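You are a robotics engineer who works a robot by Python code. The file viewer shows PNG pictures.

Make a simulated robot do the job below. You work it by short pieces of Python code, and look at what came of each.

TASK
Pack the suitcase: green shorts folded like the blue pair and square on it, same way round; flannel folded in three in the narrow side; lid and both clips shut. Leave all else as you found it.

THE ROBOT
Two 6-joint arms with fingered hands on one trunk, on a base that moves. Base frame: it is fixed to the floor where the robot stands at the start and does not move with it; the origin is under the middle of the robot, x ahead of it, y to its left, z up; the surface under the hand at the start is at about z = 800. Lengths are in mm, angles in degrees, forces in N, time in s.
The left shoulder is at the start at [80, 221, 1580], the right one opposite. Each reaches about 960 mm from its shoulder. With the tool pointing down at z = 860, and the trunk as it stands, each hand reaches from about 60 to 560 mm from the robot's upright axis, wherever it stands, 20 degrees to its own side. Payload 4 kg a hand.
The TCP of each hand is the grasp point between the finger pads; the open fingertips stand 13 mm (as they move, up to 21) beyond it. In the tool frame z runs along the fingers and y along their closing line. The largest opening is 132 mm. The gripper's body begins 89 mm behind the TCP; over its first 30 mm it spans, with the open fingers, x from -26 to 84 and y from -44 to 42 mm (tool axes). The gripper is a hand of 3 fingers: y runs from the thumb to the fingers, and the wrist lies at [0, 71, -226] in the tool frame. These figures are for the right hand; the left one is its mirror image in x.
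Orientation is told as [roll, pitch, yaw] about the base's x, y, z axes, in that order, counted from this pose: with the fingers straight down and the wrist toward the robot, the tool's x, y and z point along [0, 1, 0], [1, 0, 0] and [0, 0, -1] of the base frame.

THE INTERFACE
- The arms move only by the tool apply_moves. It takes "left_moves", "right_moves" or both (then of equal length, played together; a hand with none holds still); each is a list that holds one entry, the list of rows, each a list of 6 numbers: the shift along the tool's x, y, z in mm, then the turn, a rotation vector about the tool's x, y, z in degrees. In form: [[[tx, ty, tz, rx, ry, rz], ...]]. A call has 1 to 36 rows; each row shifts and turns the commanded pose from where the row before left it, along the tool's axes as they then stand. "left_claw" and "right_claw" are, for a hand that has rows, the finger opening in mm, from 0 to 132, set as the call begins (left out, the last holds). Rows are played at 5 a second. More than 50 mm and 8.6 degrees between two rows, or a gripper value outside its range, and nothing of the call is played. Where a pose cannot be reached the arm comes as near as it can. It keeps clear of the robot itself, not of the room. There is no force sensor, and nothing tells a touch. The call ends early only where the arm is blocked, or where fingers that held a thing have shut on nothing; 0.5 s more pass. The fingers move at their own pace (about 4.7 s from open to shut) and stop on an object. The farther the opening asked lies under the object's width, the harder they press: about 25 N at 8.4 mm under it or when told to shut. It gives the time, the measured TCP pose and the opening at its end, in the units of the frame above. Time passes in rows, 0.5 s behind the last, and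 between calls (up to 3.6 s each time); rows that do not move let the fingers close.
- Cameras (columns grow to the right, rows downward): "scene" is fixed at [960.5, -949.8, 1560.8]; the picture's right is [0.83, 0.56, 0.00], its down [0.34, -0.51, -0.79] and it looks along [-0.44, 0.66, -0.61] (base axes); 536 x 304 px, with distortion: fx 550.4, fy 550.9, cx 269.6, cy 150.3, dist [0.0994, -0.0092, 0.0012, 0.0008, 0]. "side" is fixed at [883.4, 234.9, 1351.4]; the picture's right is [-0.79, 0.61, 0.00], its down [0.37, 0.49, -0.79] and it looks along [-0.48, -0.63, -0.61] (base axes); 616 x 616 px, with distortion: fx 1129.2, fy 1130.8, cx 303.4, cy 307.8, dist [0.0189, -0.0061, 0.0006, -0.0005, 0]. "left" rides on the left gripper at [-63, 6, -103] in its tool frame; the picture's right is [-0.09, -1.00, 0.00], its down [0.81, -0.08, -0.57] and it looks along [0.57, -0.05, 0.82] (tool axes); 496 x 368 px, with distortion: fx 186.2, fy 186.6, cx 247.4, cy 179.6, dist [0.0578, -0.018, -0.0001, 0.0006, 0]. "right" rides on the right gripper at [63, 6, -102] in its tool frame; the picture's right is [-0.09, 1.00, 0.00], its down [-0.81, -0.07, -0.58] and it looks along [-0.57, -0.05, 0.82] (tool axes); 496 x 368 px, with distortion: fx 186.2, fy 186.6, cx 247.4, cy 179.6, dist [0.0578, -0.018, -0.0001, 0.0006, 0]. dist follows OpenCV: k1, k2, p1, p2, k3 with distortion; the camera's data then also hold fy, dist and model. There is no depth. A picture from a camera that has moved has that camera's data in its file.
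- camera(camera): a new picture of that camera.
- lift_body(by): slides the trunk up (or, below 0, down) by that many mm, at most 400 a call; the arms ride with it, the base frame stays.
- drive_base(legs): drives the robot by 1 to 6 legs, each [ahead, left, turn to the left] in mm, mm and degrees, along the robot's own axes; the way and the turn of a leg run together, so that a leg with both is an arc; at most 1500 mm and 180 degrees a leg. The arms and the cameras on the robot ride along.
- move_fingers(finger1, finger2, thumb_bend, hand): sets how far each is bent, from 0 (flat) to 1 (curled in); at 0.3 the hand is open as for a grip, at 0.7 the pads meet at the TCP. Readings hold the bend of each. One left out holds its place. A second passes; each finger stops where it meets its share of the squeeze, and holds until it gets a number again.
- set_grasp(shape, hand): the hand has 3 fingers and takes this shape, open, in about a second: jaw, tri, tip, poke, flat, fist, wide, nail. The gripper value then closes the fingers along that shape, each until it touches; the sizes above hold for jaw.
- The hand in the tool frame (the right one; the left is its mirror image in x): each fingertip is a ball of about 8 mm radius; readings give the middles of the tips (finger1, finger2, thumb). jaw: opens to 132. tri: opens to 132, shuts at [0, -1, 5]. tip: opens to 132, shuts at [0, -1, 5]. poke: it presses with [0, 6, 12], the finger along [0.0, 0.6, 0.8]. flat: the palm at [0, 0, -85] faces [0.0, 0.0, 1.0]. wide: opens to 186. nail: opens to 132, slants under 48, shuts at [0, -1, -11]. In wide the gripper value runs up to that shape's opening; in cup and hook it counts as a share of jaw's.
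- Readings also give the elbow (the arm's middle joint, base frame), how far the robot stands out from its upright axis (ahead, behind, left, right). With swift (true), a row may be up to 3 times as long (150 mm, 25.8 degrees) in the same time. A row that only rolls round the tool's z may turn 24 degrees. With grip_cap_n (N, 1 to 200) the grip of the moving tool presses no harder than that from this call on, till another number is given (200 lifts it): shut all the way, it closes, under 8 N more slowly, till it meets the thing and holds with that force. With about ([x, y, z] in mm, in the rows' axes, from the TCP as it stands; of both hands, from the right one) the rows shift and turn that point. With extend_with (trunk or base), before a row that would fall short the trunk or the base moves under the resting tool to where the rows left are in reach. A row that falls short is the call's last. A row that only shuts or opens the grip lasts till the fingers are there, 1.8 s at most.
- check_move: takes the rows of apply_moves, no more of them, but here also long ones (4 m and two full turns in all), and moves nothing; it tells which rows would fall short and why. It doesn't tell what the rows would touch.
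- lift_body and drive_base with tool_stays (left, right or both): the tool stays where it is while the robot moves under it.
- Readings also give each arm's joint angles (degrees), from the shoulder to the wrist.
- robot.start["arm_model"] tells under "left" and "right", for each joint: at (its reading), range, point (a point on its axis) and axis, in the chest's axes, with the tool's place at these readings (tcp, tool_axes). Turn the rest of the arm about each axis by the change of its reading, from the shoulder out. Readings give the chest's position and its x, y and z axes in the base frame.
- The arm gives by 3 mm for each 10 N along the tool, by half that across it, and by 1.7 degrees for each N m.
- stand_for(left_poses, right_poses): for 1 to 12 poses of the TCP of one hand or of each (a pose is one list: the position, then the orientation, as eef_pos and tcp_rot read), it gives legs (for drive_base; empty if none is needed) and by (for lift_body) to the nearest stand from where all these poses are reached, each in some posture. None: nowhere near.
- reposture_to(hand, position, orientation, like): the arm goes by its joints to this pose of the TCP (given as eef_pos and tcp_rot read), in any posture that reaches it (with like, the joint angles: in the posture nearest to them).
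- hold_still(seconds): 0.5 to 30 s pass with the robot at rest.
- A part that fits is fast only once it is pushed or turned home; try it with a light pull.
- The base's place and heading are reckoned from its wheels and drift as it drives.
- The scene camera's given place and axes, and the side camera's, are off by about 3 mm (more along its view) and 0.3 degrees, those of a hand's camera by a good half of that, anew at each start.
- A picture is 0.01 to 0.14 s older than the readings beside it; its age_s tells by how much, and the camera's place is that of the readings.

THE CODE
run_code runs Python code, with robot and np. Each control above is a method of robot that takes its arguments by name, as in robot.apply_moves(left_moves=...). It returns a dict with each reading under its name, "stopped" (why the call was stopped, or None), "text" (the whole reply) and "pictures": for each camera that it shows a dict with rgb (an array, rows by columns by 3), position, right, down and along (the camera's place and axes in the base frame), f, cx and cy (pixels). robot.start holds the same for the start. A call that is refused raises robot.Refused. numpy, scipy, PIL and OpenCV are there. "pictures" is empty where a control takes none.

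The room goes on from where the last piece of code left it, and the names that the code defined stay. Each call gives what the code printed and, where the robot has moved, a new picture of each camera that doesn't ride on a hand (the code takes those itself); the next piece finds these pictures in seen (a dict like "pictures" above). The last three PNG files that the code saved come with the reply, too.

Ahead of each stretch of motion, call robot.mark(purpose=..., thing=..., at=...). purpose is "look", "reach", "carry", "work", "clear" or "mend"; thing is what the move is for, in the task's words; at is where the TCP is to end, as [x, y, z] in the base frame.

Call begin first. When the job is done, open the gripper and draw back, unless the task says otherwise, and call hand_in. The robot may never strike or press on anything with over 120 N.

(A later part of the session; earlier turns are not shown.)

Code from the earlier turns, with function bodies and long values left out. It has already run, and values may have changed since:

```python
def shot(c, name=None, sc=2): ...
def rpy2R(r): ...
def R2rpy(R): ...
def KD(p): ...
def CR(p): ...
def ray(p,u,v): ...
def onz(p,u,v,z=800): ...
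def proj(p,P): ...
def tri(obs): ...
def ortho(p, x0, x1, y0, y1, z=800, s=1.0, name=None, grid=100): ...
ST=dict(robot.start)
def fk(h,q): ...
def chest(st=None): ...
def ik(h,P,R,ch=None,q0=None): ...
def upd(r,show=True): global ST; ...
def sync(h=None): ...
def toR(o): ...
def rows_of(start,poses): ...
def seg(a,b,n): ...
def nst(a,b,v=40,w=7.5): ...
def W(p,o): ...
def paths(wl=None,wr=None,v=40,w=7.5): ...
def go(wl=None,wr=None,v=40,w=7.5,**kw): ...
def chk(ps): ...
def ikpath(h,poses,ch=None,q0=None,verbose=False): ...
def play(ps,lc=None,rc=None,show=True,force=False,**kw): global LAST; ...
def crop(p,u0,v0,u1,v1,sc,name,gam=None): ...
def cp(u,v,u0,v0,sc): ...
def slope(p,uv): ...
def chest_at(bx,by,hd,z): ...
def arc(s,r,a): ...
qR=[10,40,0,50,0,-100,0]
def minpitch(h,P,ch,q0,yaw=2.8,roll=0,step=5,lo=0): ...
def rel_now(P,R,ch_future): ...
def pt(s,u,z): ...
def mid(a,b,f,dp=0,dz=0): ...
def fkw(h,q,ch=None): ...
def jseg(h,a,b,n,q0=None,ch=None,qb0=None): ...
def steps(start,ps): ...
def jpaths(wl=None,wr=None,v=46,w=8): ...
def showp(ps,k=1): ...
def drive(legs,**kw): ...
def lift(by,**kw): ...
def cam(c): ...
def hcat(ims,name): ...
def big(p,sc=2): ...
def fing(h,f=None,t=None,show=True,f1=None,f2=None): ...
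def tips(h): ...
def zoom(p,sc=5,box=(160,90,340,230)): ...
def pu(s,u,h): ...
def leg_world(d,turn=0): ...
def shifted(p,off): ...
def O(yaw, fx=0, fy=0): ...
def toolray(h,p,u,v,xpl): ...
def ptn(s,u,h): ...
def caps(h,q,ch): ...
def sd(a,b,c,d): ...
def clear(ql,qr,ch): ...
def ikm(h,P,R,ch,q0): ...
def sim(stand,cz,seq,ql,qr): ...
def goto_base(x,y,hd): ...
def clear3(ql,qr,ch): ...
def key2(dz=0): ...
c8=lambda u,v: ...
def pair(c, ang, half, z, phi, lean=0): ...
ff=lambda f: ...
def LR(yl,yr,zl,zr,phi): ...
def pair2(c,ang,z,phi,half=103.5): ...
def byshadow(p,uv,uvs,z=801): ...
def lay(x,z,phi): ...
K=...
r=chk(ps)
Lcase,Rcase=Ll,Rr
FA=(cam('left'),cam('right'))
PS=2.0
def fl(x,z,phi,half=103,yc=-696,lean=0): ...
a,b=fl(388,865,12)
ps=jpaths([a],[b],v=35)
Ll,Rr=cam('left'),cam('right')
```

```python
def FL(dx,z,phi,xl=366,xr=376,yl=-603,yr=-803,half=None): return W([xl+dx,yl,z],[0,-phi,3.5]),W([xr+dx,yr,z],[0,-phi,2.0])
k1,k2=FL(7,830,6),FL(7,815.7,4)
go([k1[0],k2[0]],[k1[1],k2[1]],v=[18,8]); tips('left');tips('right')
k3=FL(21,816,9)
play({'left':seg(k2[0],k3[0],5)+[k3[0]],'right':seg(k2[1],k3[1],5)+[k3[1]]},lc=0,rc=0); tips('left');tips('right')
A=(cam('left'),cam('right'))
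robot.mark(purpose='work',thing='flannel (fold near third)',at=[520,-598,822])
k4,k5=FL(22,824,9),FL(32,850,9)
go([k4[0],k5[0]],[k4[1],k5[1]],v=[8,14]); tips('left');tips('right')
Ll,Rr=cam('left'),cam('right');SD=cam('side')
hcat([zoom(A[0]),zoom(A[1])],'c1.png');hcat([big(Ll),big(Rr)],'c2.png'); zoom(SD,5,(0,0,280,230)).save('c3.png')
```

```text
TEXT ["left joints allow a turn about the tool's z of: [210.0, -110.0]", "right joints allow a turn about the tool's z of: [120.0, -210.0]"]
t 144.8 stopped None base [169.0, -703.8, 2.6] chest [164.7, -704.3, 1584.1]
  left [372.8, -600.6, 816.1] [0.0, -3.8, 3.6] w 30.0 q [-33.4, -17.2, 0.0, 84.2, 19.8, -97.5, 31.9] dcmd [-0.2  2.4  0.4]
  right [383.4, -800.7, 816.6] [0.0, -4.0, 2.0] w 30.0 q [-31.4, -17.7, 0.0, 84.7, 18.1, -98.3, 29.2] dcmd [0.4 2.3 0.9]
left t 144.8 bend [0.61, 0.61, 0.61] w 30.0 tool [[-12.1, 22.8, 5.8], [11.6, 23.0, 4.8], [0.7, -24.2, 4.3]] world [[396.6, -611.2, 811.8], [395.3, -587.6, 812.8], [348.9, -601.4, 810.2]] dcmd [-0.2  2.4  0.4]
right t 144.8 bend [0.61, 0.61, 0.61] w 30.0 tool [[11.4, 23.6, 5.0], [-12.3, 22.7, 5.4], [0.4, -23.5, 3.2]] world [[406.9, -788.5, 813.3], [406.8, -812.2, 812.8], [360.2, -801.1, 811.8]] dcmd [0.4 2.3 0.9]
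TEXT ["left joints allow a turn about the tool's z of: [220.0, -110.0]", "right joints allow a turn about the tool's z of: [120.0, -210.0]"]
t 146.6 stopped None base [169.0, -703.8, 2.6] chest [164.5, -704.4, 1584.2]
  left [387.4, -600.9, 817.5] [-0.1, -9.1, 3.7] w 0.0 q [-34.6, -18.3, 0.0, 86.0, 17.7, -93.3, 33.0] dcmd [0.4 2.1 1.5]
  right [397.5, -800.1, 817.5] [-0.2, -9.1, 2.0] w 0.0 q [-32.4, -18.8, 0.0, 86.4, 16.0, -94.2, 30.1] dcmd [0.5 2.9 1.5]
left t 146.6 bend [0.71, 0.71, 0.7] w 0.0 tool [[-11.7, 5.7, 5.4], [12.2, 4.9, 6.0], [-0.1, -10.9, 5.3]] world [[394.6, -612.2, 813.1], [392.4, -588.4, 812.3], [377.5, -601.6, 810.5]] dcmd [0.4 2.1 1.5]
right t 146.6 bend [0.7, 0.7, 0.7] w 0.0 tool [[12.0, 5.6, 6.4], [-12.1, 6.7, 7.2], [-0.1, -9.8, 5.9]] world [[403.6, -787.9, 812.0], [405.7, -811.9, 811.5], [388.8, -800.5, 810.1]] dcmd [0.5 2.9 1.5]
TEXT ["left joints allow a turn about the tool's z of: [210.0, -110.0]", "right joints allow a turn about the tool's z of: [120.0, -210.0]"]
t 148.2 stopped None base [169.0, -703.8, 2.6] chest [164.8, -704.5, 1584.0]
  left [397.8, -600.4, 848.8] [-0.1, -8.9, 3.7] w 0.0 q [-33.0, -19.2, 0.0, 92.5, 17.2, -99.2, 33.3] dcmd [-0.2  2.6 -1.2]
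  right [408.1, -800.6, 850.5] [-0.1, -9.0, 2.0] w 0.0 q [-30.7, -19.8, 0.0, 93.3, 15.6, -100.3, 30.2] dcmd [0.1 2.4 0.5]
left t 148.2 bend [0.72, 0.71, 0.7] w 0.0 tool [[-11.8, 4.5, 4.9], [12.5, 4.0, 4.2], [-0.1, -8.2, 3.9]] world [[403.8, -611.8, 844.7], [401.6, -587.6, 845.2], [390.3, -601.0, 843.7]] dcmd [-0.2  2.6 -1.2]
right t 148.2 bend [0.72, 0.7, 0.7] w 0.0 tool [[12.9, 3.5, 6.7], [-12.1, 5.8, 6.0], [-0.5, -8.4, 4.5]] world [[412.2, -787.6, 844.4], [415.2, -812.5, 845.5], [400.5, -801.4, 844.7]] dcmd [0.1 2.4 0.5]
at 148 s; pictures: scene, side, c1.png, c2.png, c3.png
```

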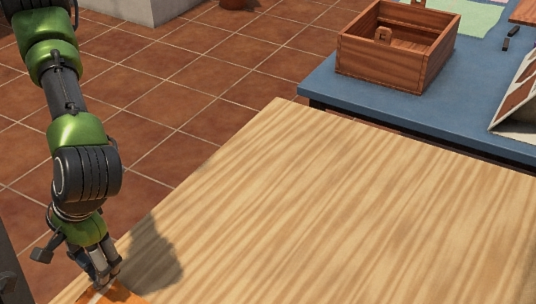

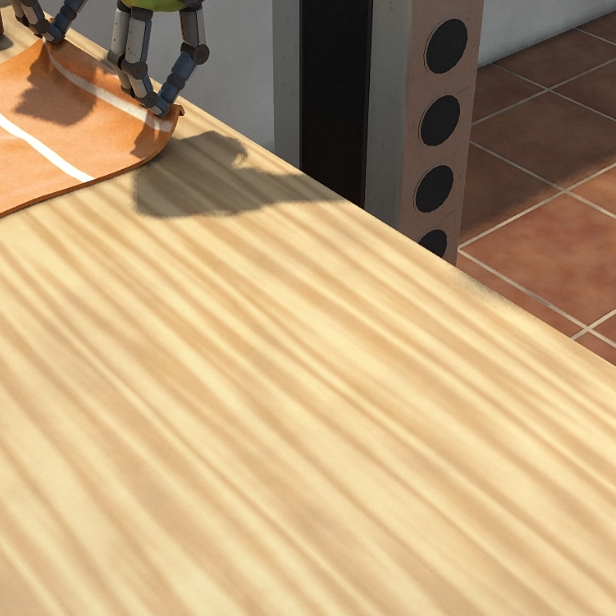

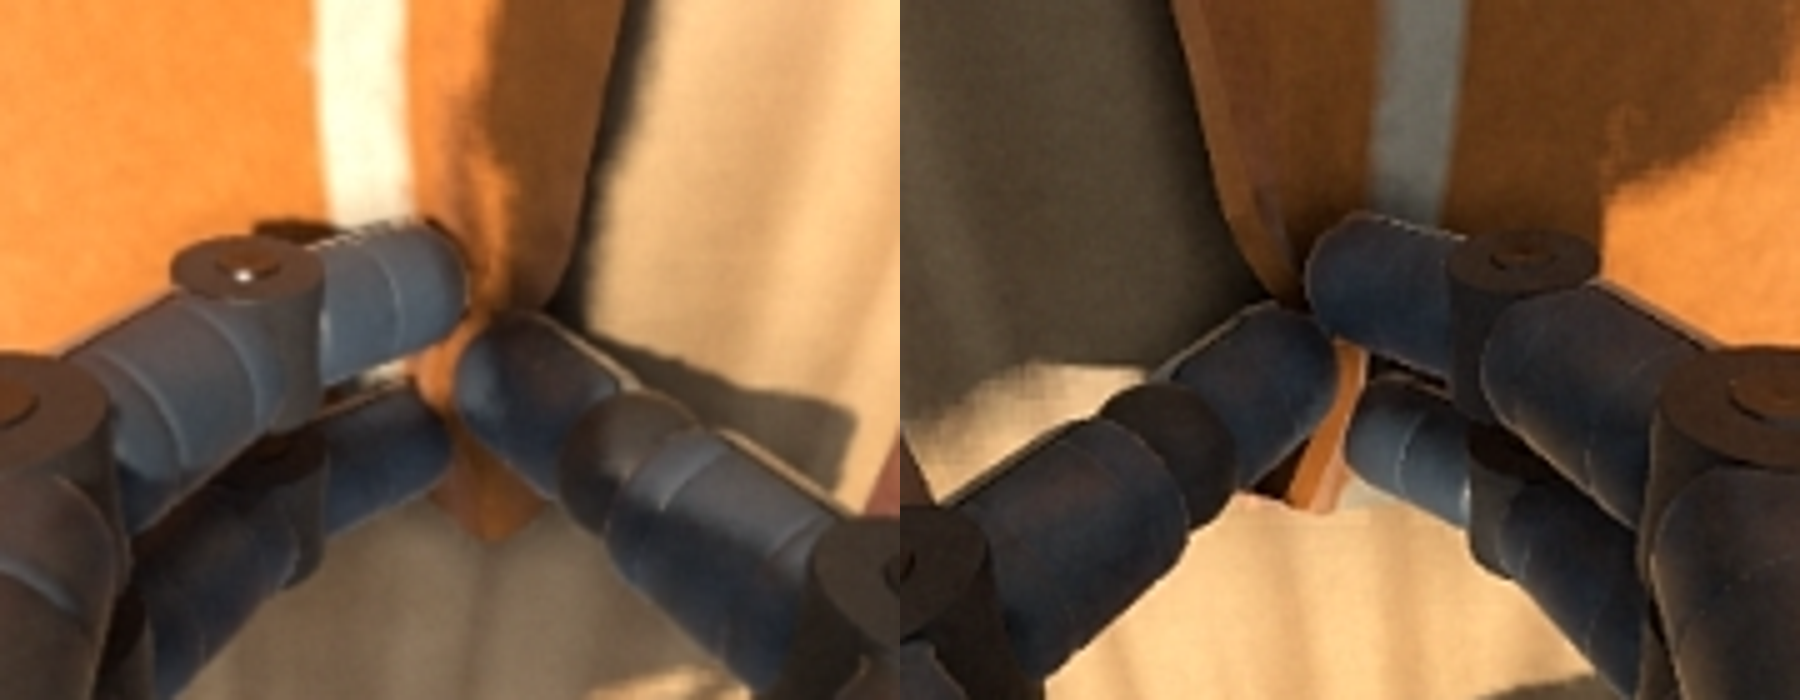

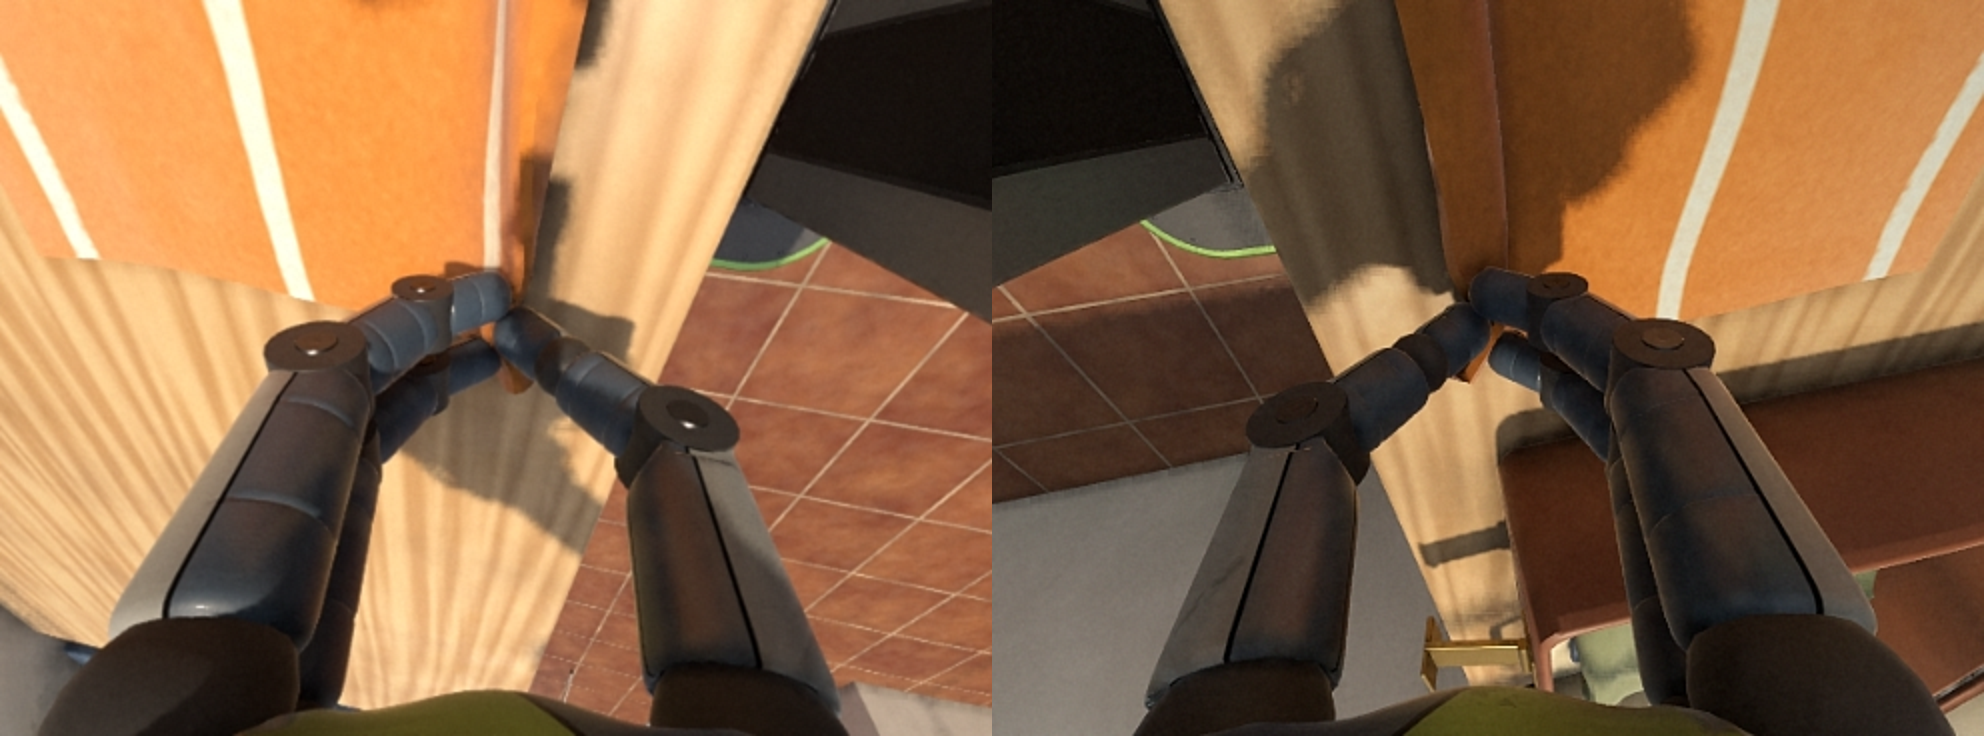

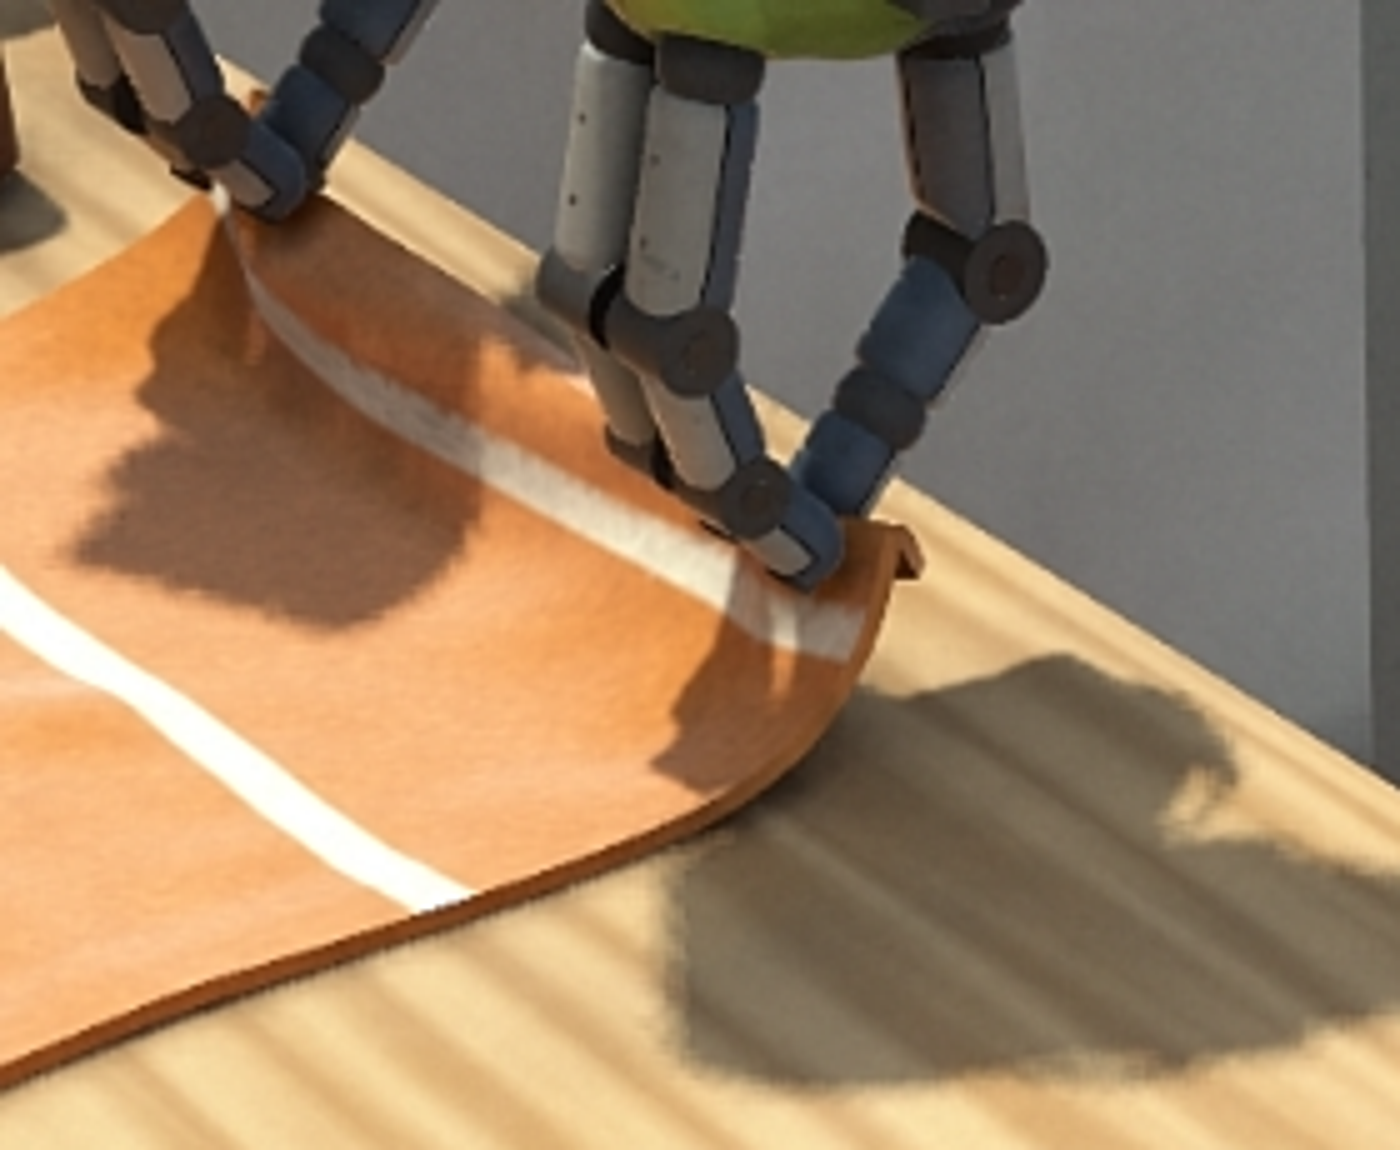

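```python
K=[FL(55,872,8),FL(88,878,7),FL(120,858,4),FL(143,836,0),FL(154,824,-3)]
ps=paths([k[0] for k in K],[k[1] for k in K],v=[15,15,15,12,8])
r=chk(ps); assert 'every row' in r['text']
play(ps); tips('left');tips('right')
Ll,Rr=cam('left'),cam('right');SD=cam('side')
hcat([big(Ll),big(Rr)],'c2.png'); zoom(SD,5,(0,0,280,230)).save('c3.png')
hcat([ortho(Ll,400,680,-700,-540,z=808,s=3,grid=20),ortho(Rr,400,680,-860,-700,z=808,s=3,grid=20)],'o1.png')
```

```text
every row is in reach
left fingertips at the last pose, as now bent (base frame): [[525.0, -613.0, 819.0], [523.0, -589.0, 818.0], [512.0, -602.0, 820.0]]
right fingertips at the last pose, as now bent (base frame): [[533.0, -789.0, 818.0], [536.0, -813.0, 818.0], [522.0, -801.0, 821.0]]
TEXT ["left joints allow a turn about the tool's z of: [200.0, -150.0]", "right joints allow a turn about the tool's z of: [150.0, -190.0]"]
t 151.8 stopped None base [169.0, -703.8, 2.6] chest [167.0, -704.5, 1584.1]
  left [520.5, -600.8, 823.6] [-0.1, 3.1, 3.7] w 0.0 q [-19.6, 7.2, 0.0, 59.4, 14.9, -107.0, 20.2] dcmd [ 0.5  2.2 -0.4]
  right [530.4, -800.8, 825.1] [-0.3, 3.2, 2.1] w 0.0 q [-17.0, 6.5, 0.0, 60.6, 12.0, -108.5, 16.7] dcmd [0.4 2.2 1.1]
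left t 151.8 bend [0.72, 0.71, 0.7] w 0.0 tool [[-11.8, 4.5, 4.9], [12.5, 4.0, 4.2], [-0.1, -8.2, 3.9]] world [[525.5, -612.3, 818.5], [523.5, -588.1, 819.2], [512.1, -601.4, 820.1]] dcmd [ 0.5  2.2 -0.4]
right t 151.8 bend [0.72, 0.71, 0.7] w 0.0 tool [[12.0, 3.4, 4.7], [-12.1, 5.8, 6.0], [-0.5, -8.4, 4.5]] world [[533.1, -788.7, 820.2], [536.3, -812.7, 818.8], [521.8, -801.6, 821.1]] dcmd [0.4 2.2 1.1]
at 152 s; pictures: scene, side, c2.png, c3.png, o1.png
```

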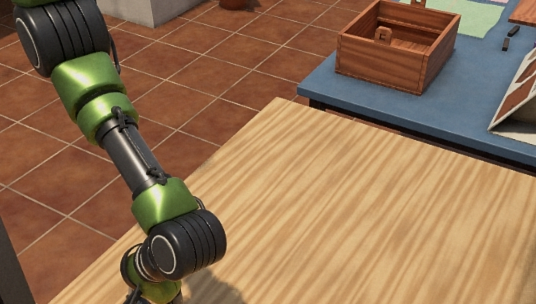

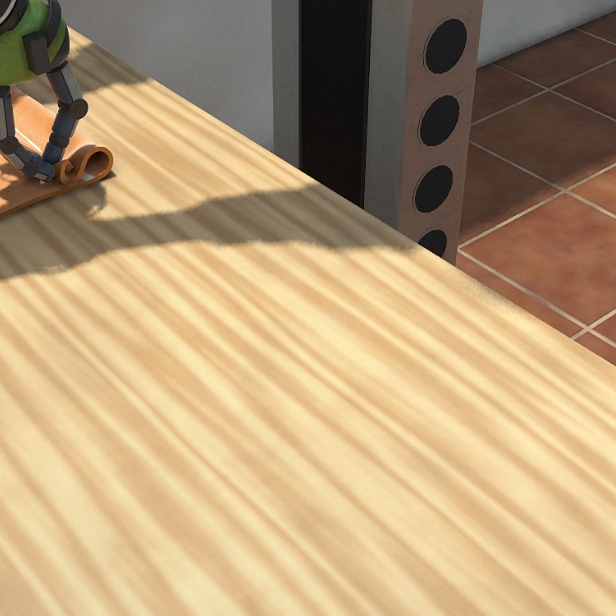

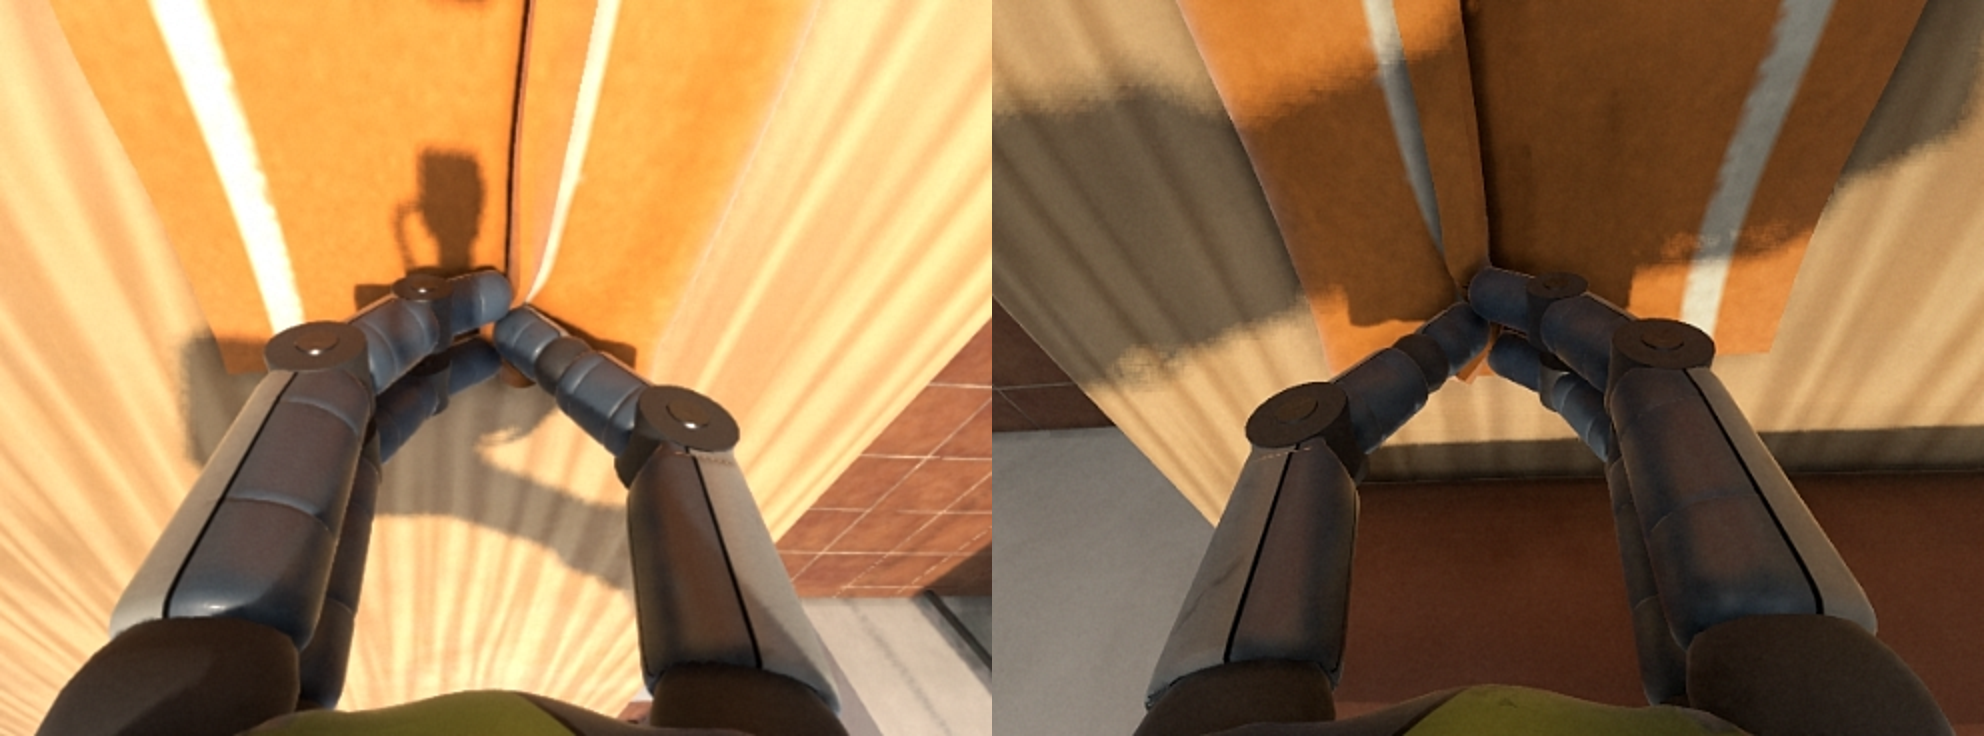

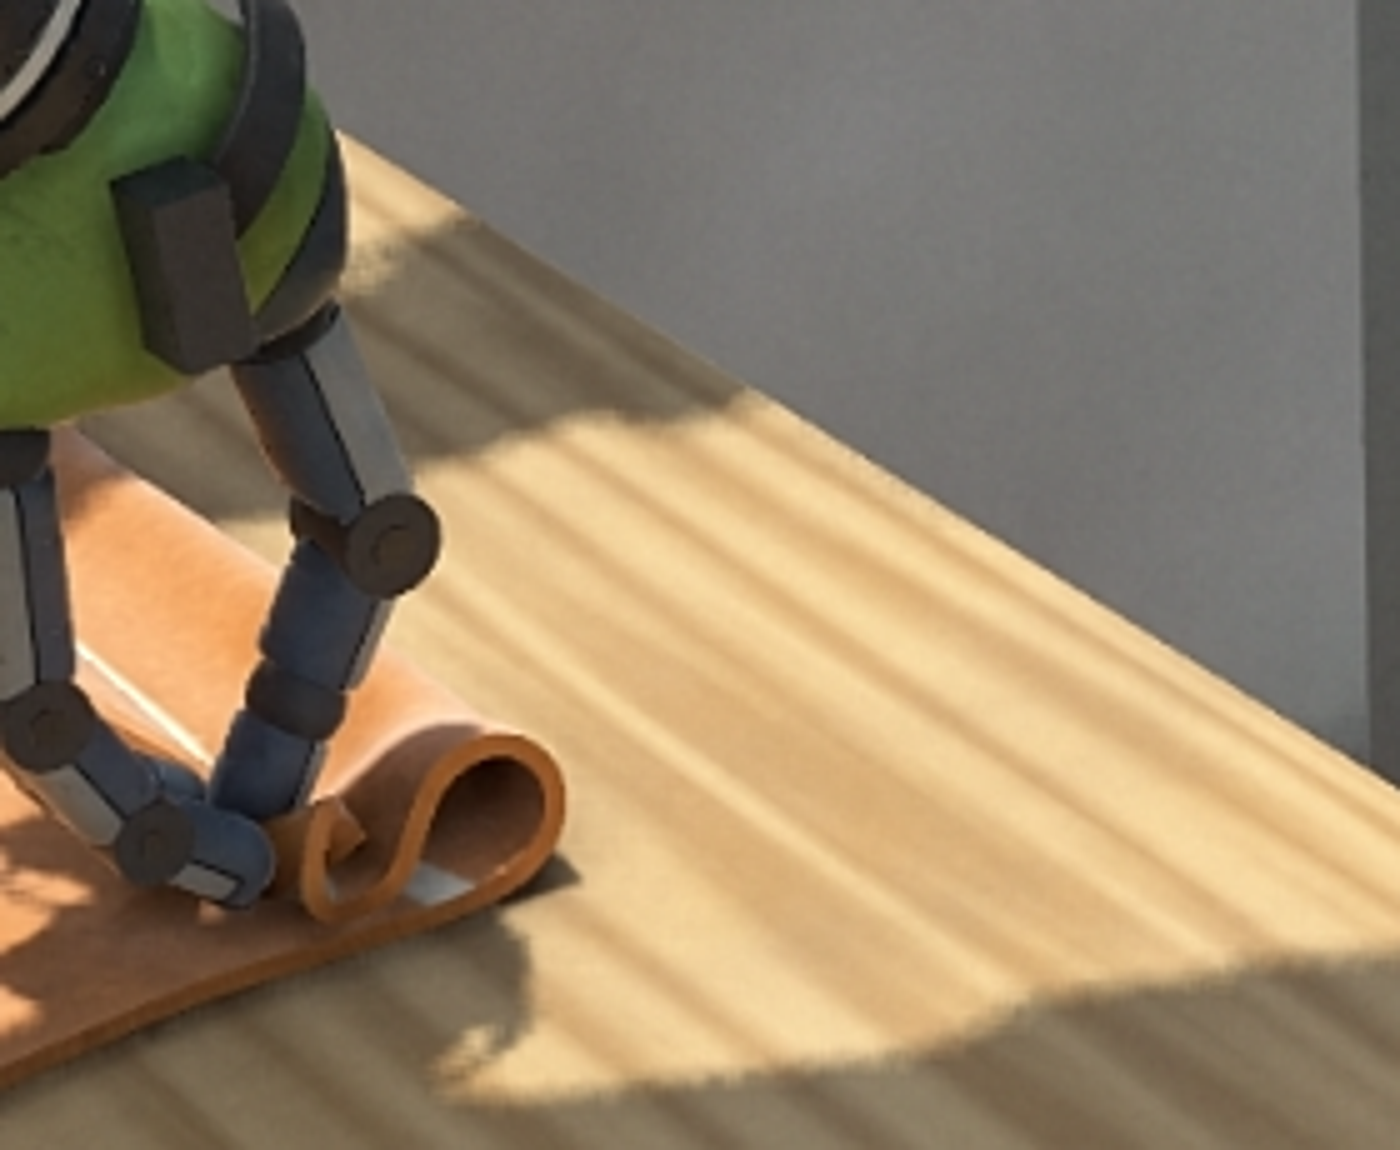

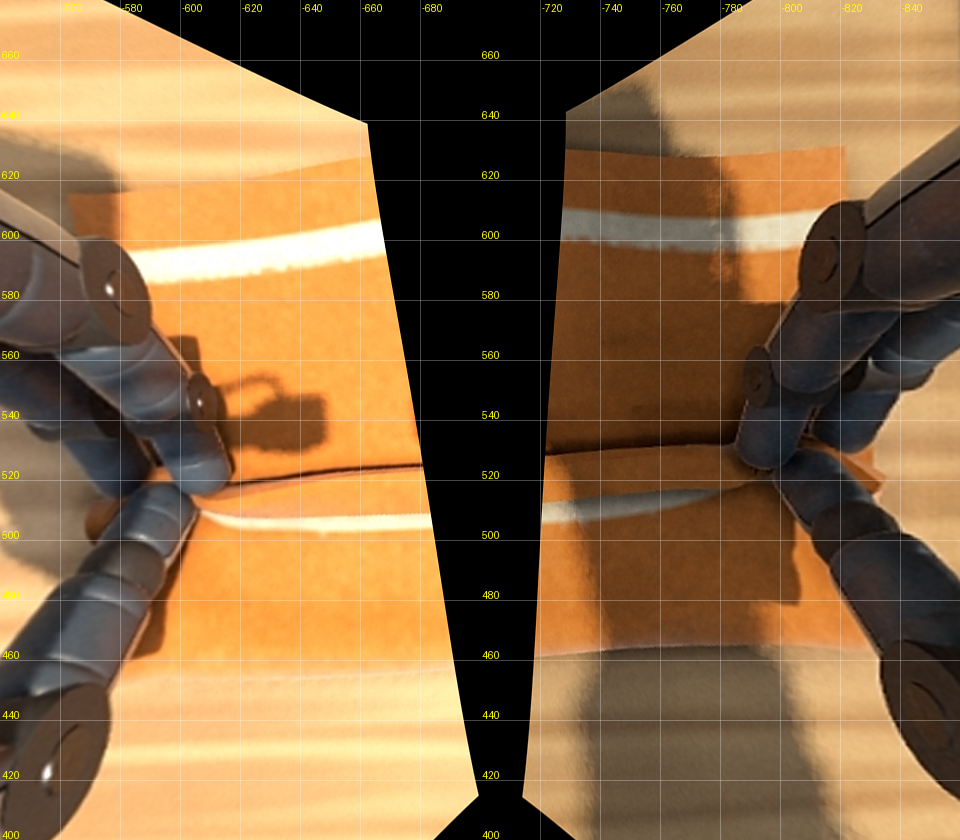

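```python
robot.mark(purpose='clear',thing='flannel',at=[560,-598,860])
K=[FL(154,824,-3),FL(154,825,-3),FL(155,829,-3),FL(157,835,-2),FL(162,844,0),FL(175,855,2)]
ps={'left':[k[0] for k in K],'right':[k[1] for k in K]}
def FF(dx,z,phi): return W([622+dx,-596,z],[0,-phi,5]),W([633+dx,-796,z],[0,-phi,2])
k=FF(-10,852,2)
for h,i in(('left',0),('right',1)): ps[h]+=seg(ps[h][-1],k[i],3)
r=chk(ps); assert 'every row' in r['text']
play(ps,lc=30,rc=30); tips('left');tips('right')
Ll,Rr=cam('left'),cam('right');SD=cam('side')
hcat([big(Ll),big(Rr)],'c2.png'); zoom(SD,5,(0,0,280,260)).save('c3.png')
hcat([ortho(Ll,420,680,-700,-540,z=806,s=3.5,grid=20),ortho(Rr,420,680,-860,-700,z=806,s=3.5,grid=20)],'o1.png')
```

```text
every row is in reach
left fingertips at the last pose, as now bent (base frame): [[617.0, -605.0, 847.0], [615.0, -582.0, 847.0], [604.0, -595.0, 848.0]]
right fingertips at the last pose, as now bent (base frame): [[626.0, -782.0, 848.0], [630.0, -806.0, 847.0], [615.0, -794.0, 848.0]]
TEXT ["left joints allow a turn about the tool's z of: [190.0, -150.0]", "right joints allow a turn about the tool's z of: [150.0, -190.0]"]
t 155.0 stopped None base [169.0, -703.8, 2.6] chest [167.0, -704.5, 1584.1]
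  left [611.8, -593.8, 851.1] [-0.3, -1.8, 4.8] w 29.6 q [-16.0, 16.6, 0.0, 52.8, 12.0, -105.6, 17.9] dcmd [-0.2  2.2 -0.9]
  right [622.7, -793.9, 853.0] [-0.1, -2.1, 2.1] w 32.1 q [-14.6, 16.2, 0.0, 53.8, 9.3, -106.7, 14.5] dcmd [-0.3  2.1  1. ]
left t 155.0 bend [0.61, 0.61, 0.61] w 29.6 tool [[-12.0, 22.2, 4.8], [12.1, 22.7, 4.5], [-0.6, -23.3, 4.5]] world [[635.1, -603.9, 847.1], [633.5, -579.9, 847.3], [588.8, -596.4, 845.9]] dcmd [-0.2  2.2 -0.9]
right t 155.0 bend [0.61, 0.61, 0.6] w 32.1 tool [[12.6, 23.3, 4.4], [-12.4, 23.5, 4.3], [0.0, -24.5, 5.1]] world [[645.7, -780.5, 849.4], [646.8, -805.4, 849.6], [598.4, -794.8, 847.0]] dcmd [-0.3  2.1  1. ]
at 155 s; pictures: scene, side, c2.png, c3.png, o1.png
```

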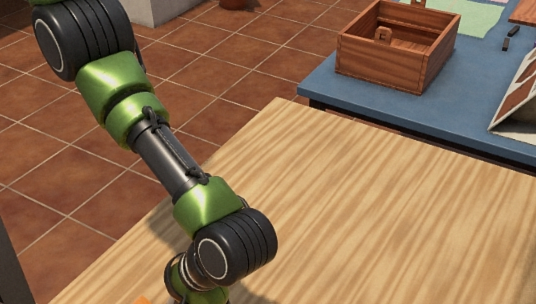

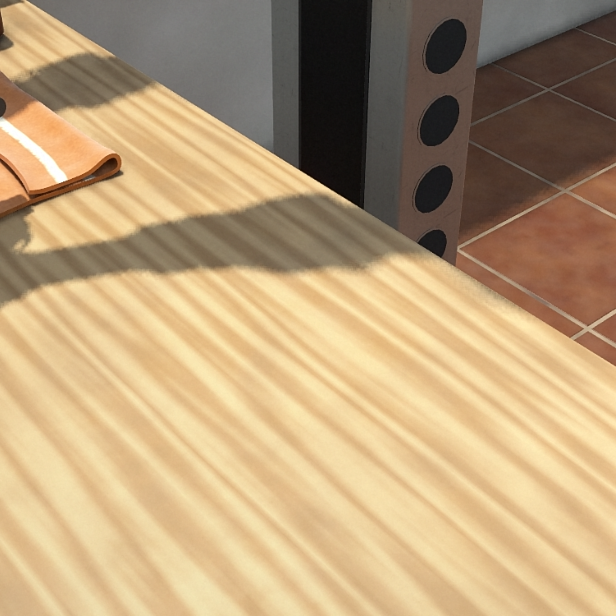

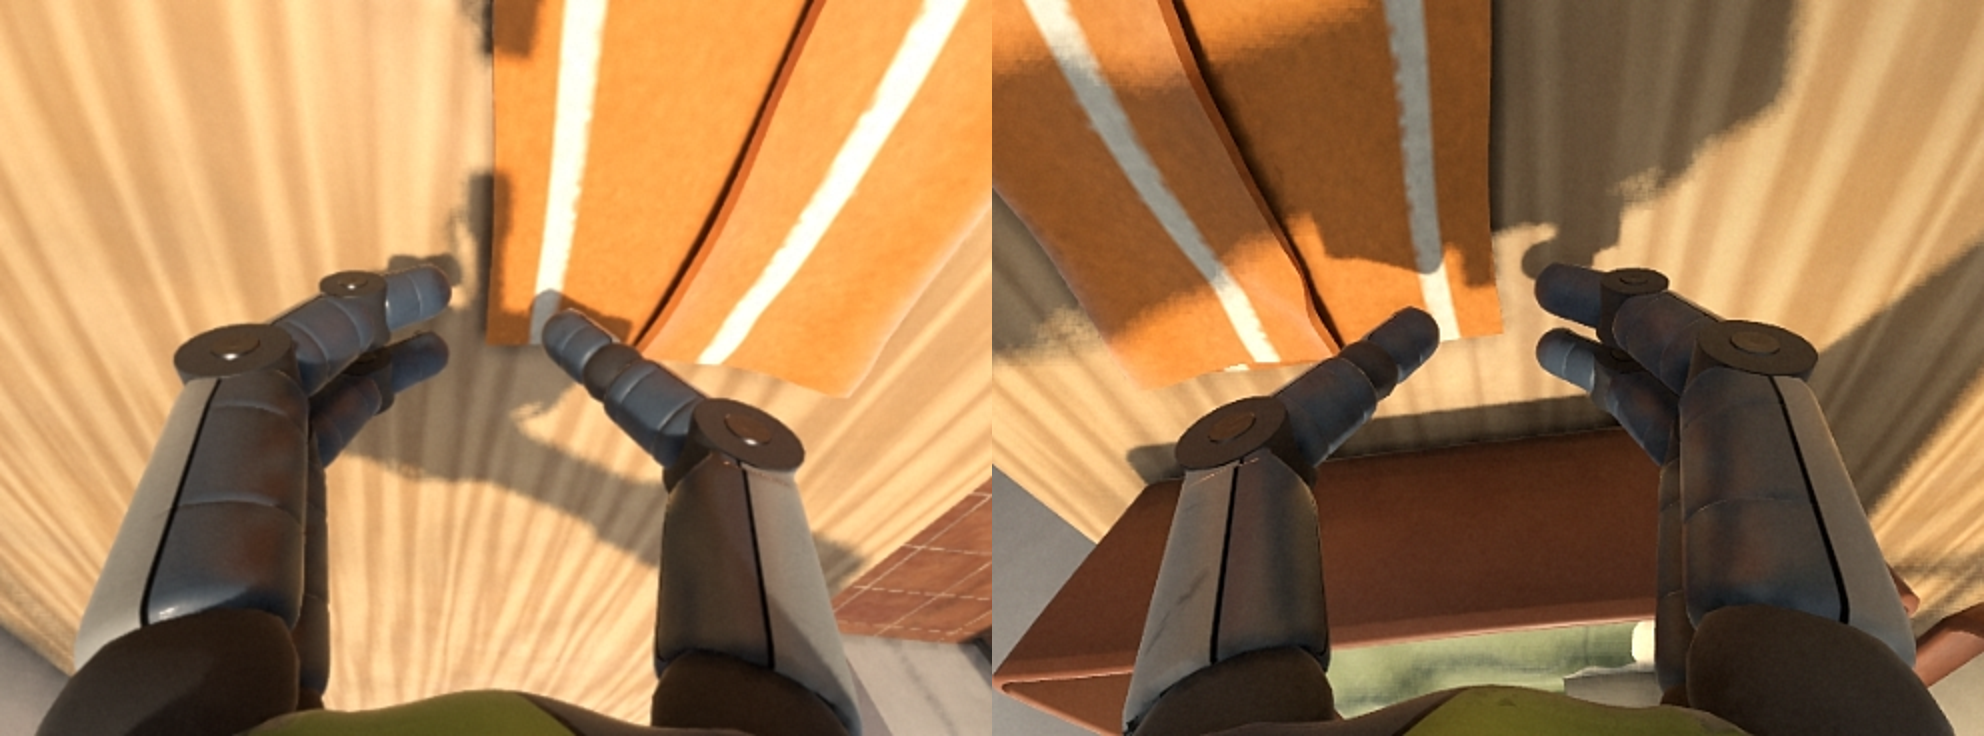

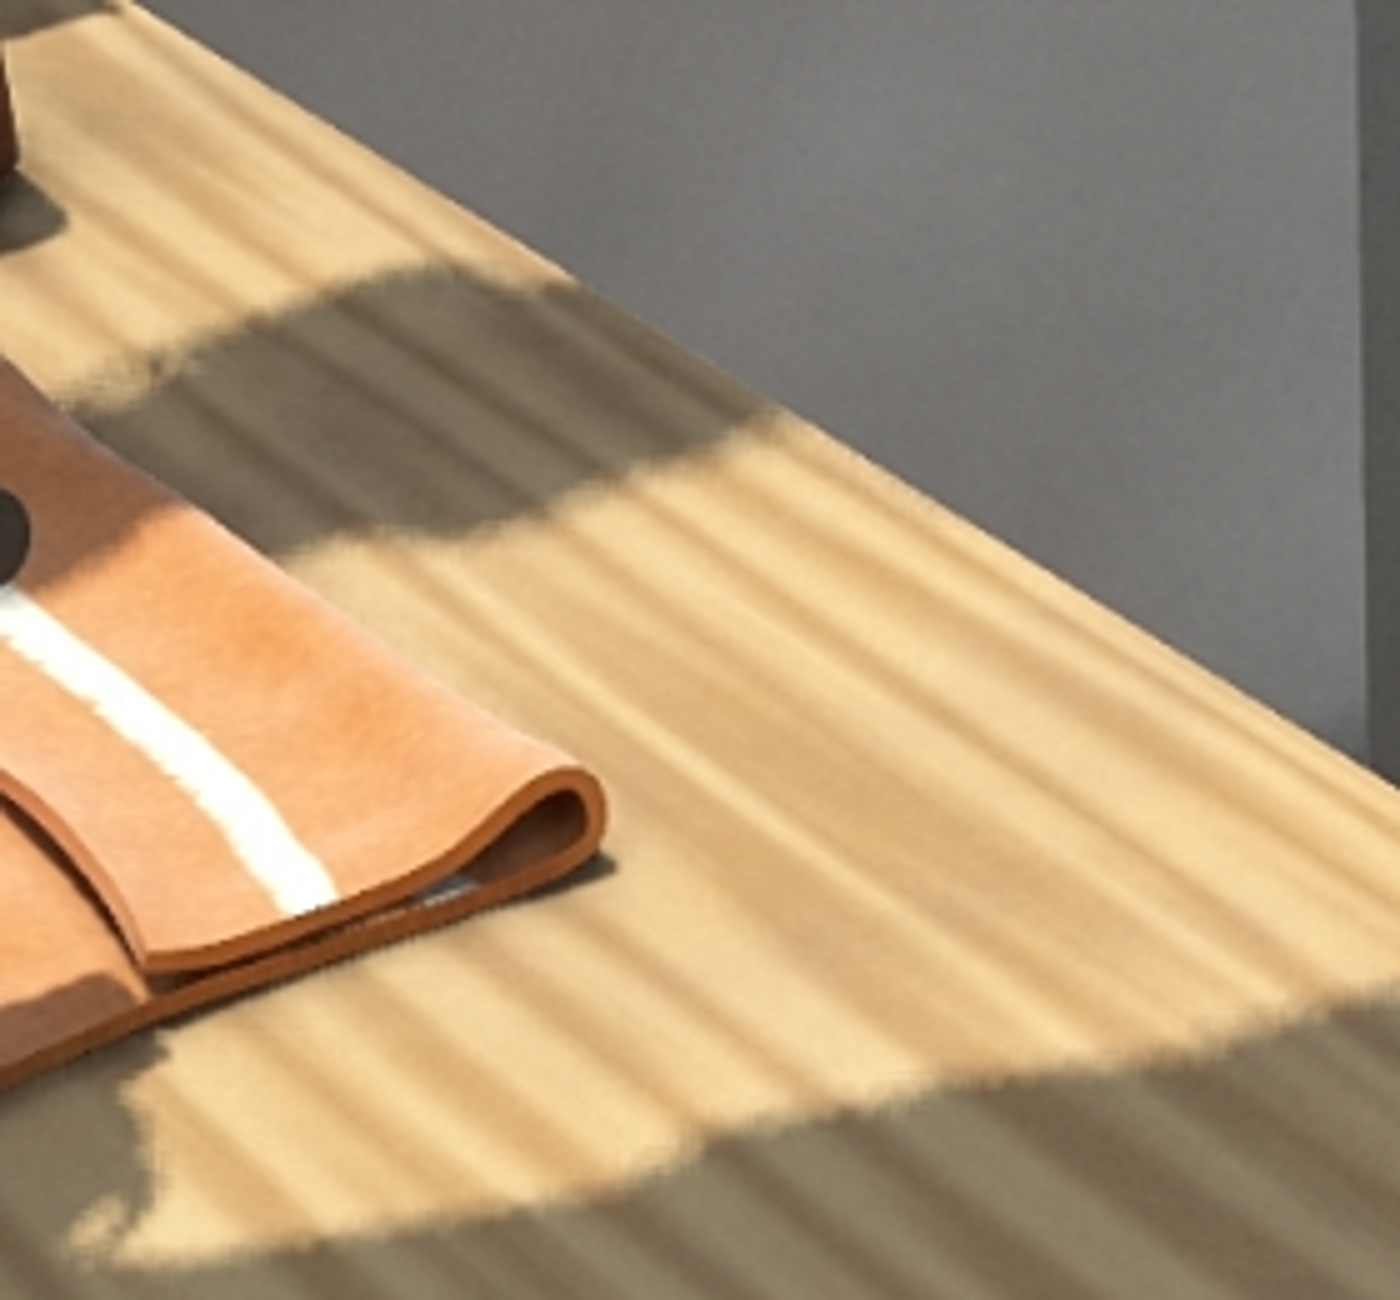

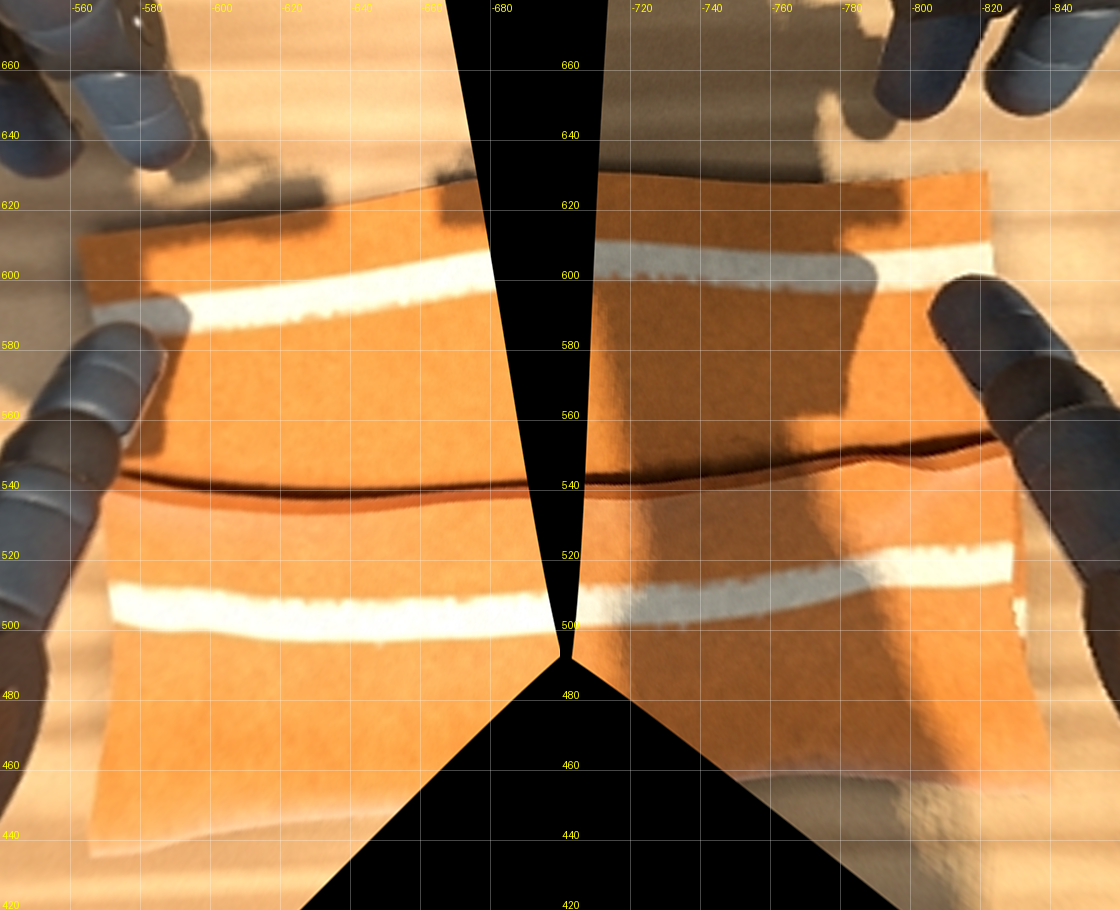

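```python
pl=cam('left'); pr=cam('right')
hcat([big(pl,2),big(pr,2)],'both.png')
print({k:ST[k] for k in ST if k not in ('text','pictures')})
import inspect
```

```text
{'stopped': None, 't': 155.0, 'left_eef_pos': [611.8, -593.8, 851.1], 'left_tcp_rot': [-0.3, -1.8, 4.8], 'left_gripper_width': 29.6, 'left_shape': 'jaw', 'left_bend': [0.61, 0.61, 0.61], 'left_fingertips': [[-12.0, 22.2, 4.8], [12.1, 22.7, 4.5], [-0.6, -23.3, 4.5]], 'left_joint angles': [-16.0, 16.6, 0.0, 52.8, 12.0, -105.6, 17.9], 'left_elbow': [375.0, -515.0, 1236.0], 'right_eef_pos': [622.7, -793.9, 853.0], 'right_tcp_rot': [-0.1, -2.1, 2.1], 'right_gripper_width': 32.1, 'right_shape': 'jaw', 'right_bend': [0.61, 0.61, 0.6], 'right_fingertips': [[12.6, 23.3, 4.4], [-12.4, 23.5, 4.3], [0.0, -24.5, 5.1]], 'right_joint angles': [-14.6, 16.2, 0.0, 53.8, 9.3, -106.7, 14.5], 'right_elbow': [388.0, -881.0, 1235.0], 'trunk travel left (down, up)': [-837.0, 3.0], 'robot x, y, heading': [169.0, -703.8, 2.6], 'stands out': [580.0, 290.0, 310.0, 310.0], 'chest position': [167.0, -704.5, 1584.1], 'chest axes': [[0.9992, 0.0396, -0.0019], [-0.0396, 0.9992, 0.0001], [0.0019, 0.0, 1.0]], 'arm_model': {'left': {'at': [-21.09, 40.92, 0.0, 34.06, 14.43, -112.3, 22.06], 'range': [[-107.0, 107.0], [-66.0, 124.0], [0.0, 0.0], [2.0, 147.0], [-164.0, 164.0], [-115.0, 115.0], [-172.0, 172.0]], 'point': [[75.3, 222.7, 103.7], [75.6, 222.6, 0.1], [144.6, 196.0, -84.7], [332.2, 123.6, -257.6], [421.8, 89.1, -322.3], [631.6, 8.2, -381.9], [586.8, 8.1, -435.8]], 'axis': [[-0.0028, 0.0011, 1.0], [-0.3598, -0.933, 0.0001], [0.0, 0.0, 0.0], [-0.3598, -0.933, 0.0001], [-0.9018, 0.3478, 0.2564], [-0.2888, -0.9266, 0.241], [0.6395, 0.0006, 0.7688]], 'slides': [False, False, False, False, False, False, False], 'tcp': [561.8, 8.0, -607.9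], 'tool_axes': [[0.0001, 1.0, -0.0009], [1.0, -0.0001, 0.0043], [0.0043, -0.0009, -1.0]]}, 'right': {'at': [28.69, 13.59, 0.0, 66.18, -19.81, -114.74, -31.29], 'range': [[-107.0, 107.0], [-66.0, 124.0], [0.0, 0.0], [2.0, 147.0], [-164.0, 164.0], [-115.0, 115.0], [-172.0, 172.0]], 'point': [[75.3, -218.9, 104.2], [75.6, -219.0, 0.6], [99.1, -231.8, -108.7], [186.2, -279.4, -354.6], [274.9, -328.0, -411.1], [475.8, -437.9, -451.7], [431.0, -437.9, -505.5]], 'axis': [[0.0028, -0.0011, -1.0], [-0.4801, -0.8772, -0.0003], [0.0, 0.0, 0.0], [-0.4801, -0.8772, -0.0003], [0.8637, -0.4727, -0.1747], [-0.3998, -0.8538, 0.3334], [-0.6401, -0.0003, -0.7683]], 'slides': [False, False, False, False, False, False, False], 'tcp': [405.9, -438.1, -677.6], 'tool_axes': [[0.0009, 1.0, -0.0012], [1.0, -0.0009, 0.0036], [0.0036, -0.0012, -1.0]]}}, 'right hand out of reach, approached as far as the arm can': 'row 1 (row 1: joint 5 at its end (1 is at the shoulder); short by 11.0 mm and 0.0 degrees)', "right joints allow a turn about the tool's z of": [150.0, -190.0], "left joints allow a turn about the tool's z of": [190.0, -150.0]}
at 155 s; pictures: both.png
```

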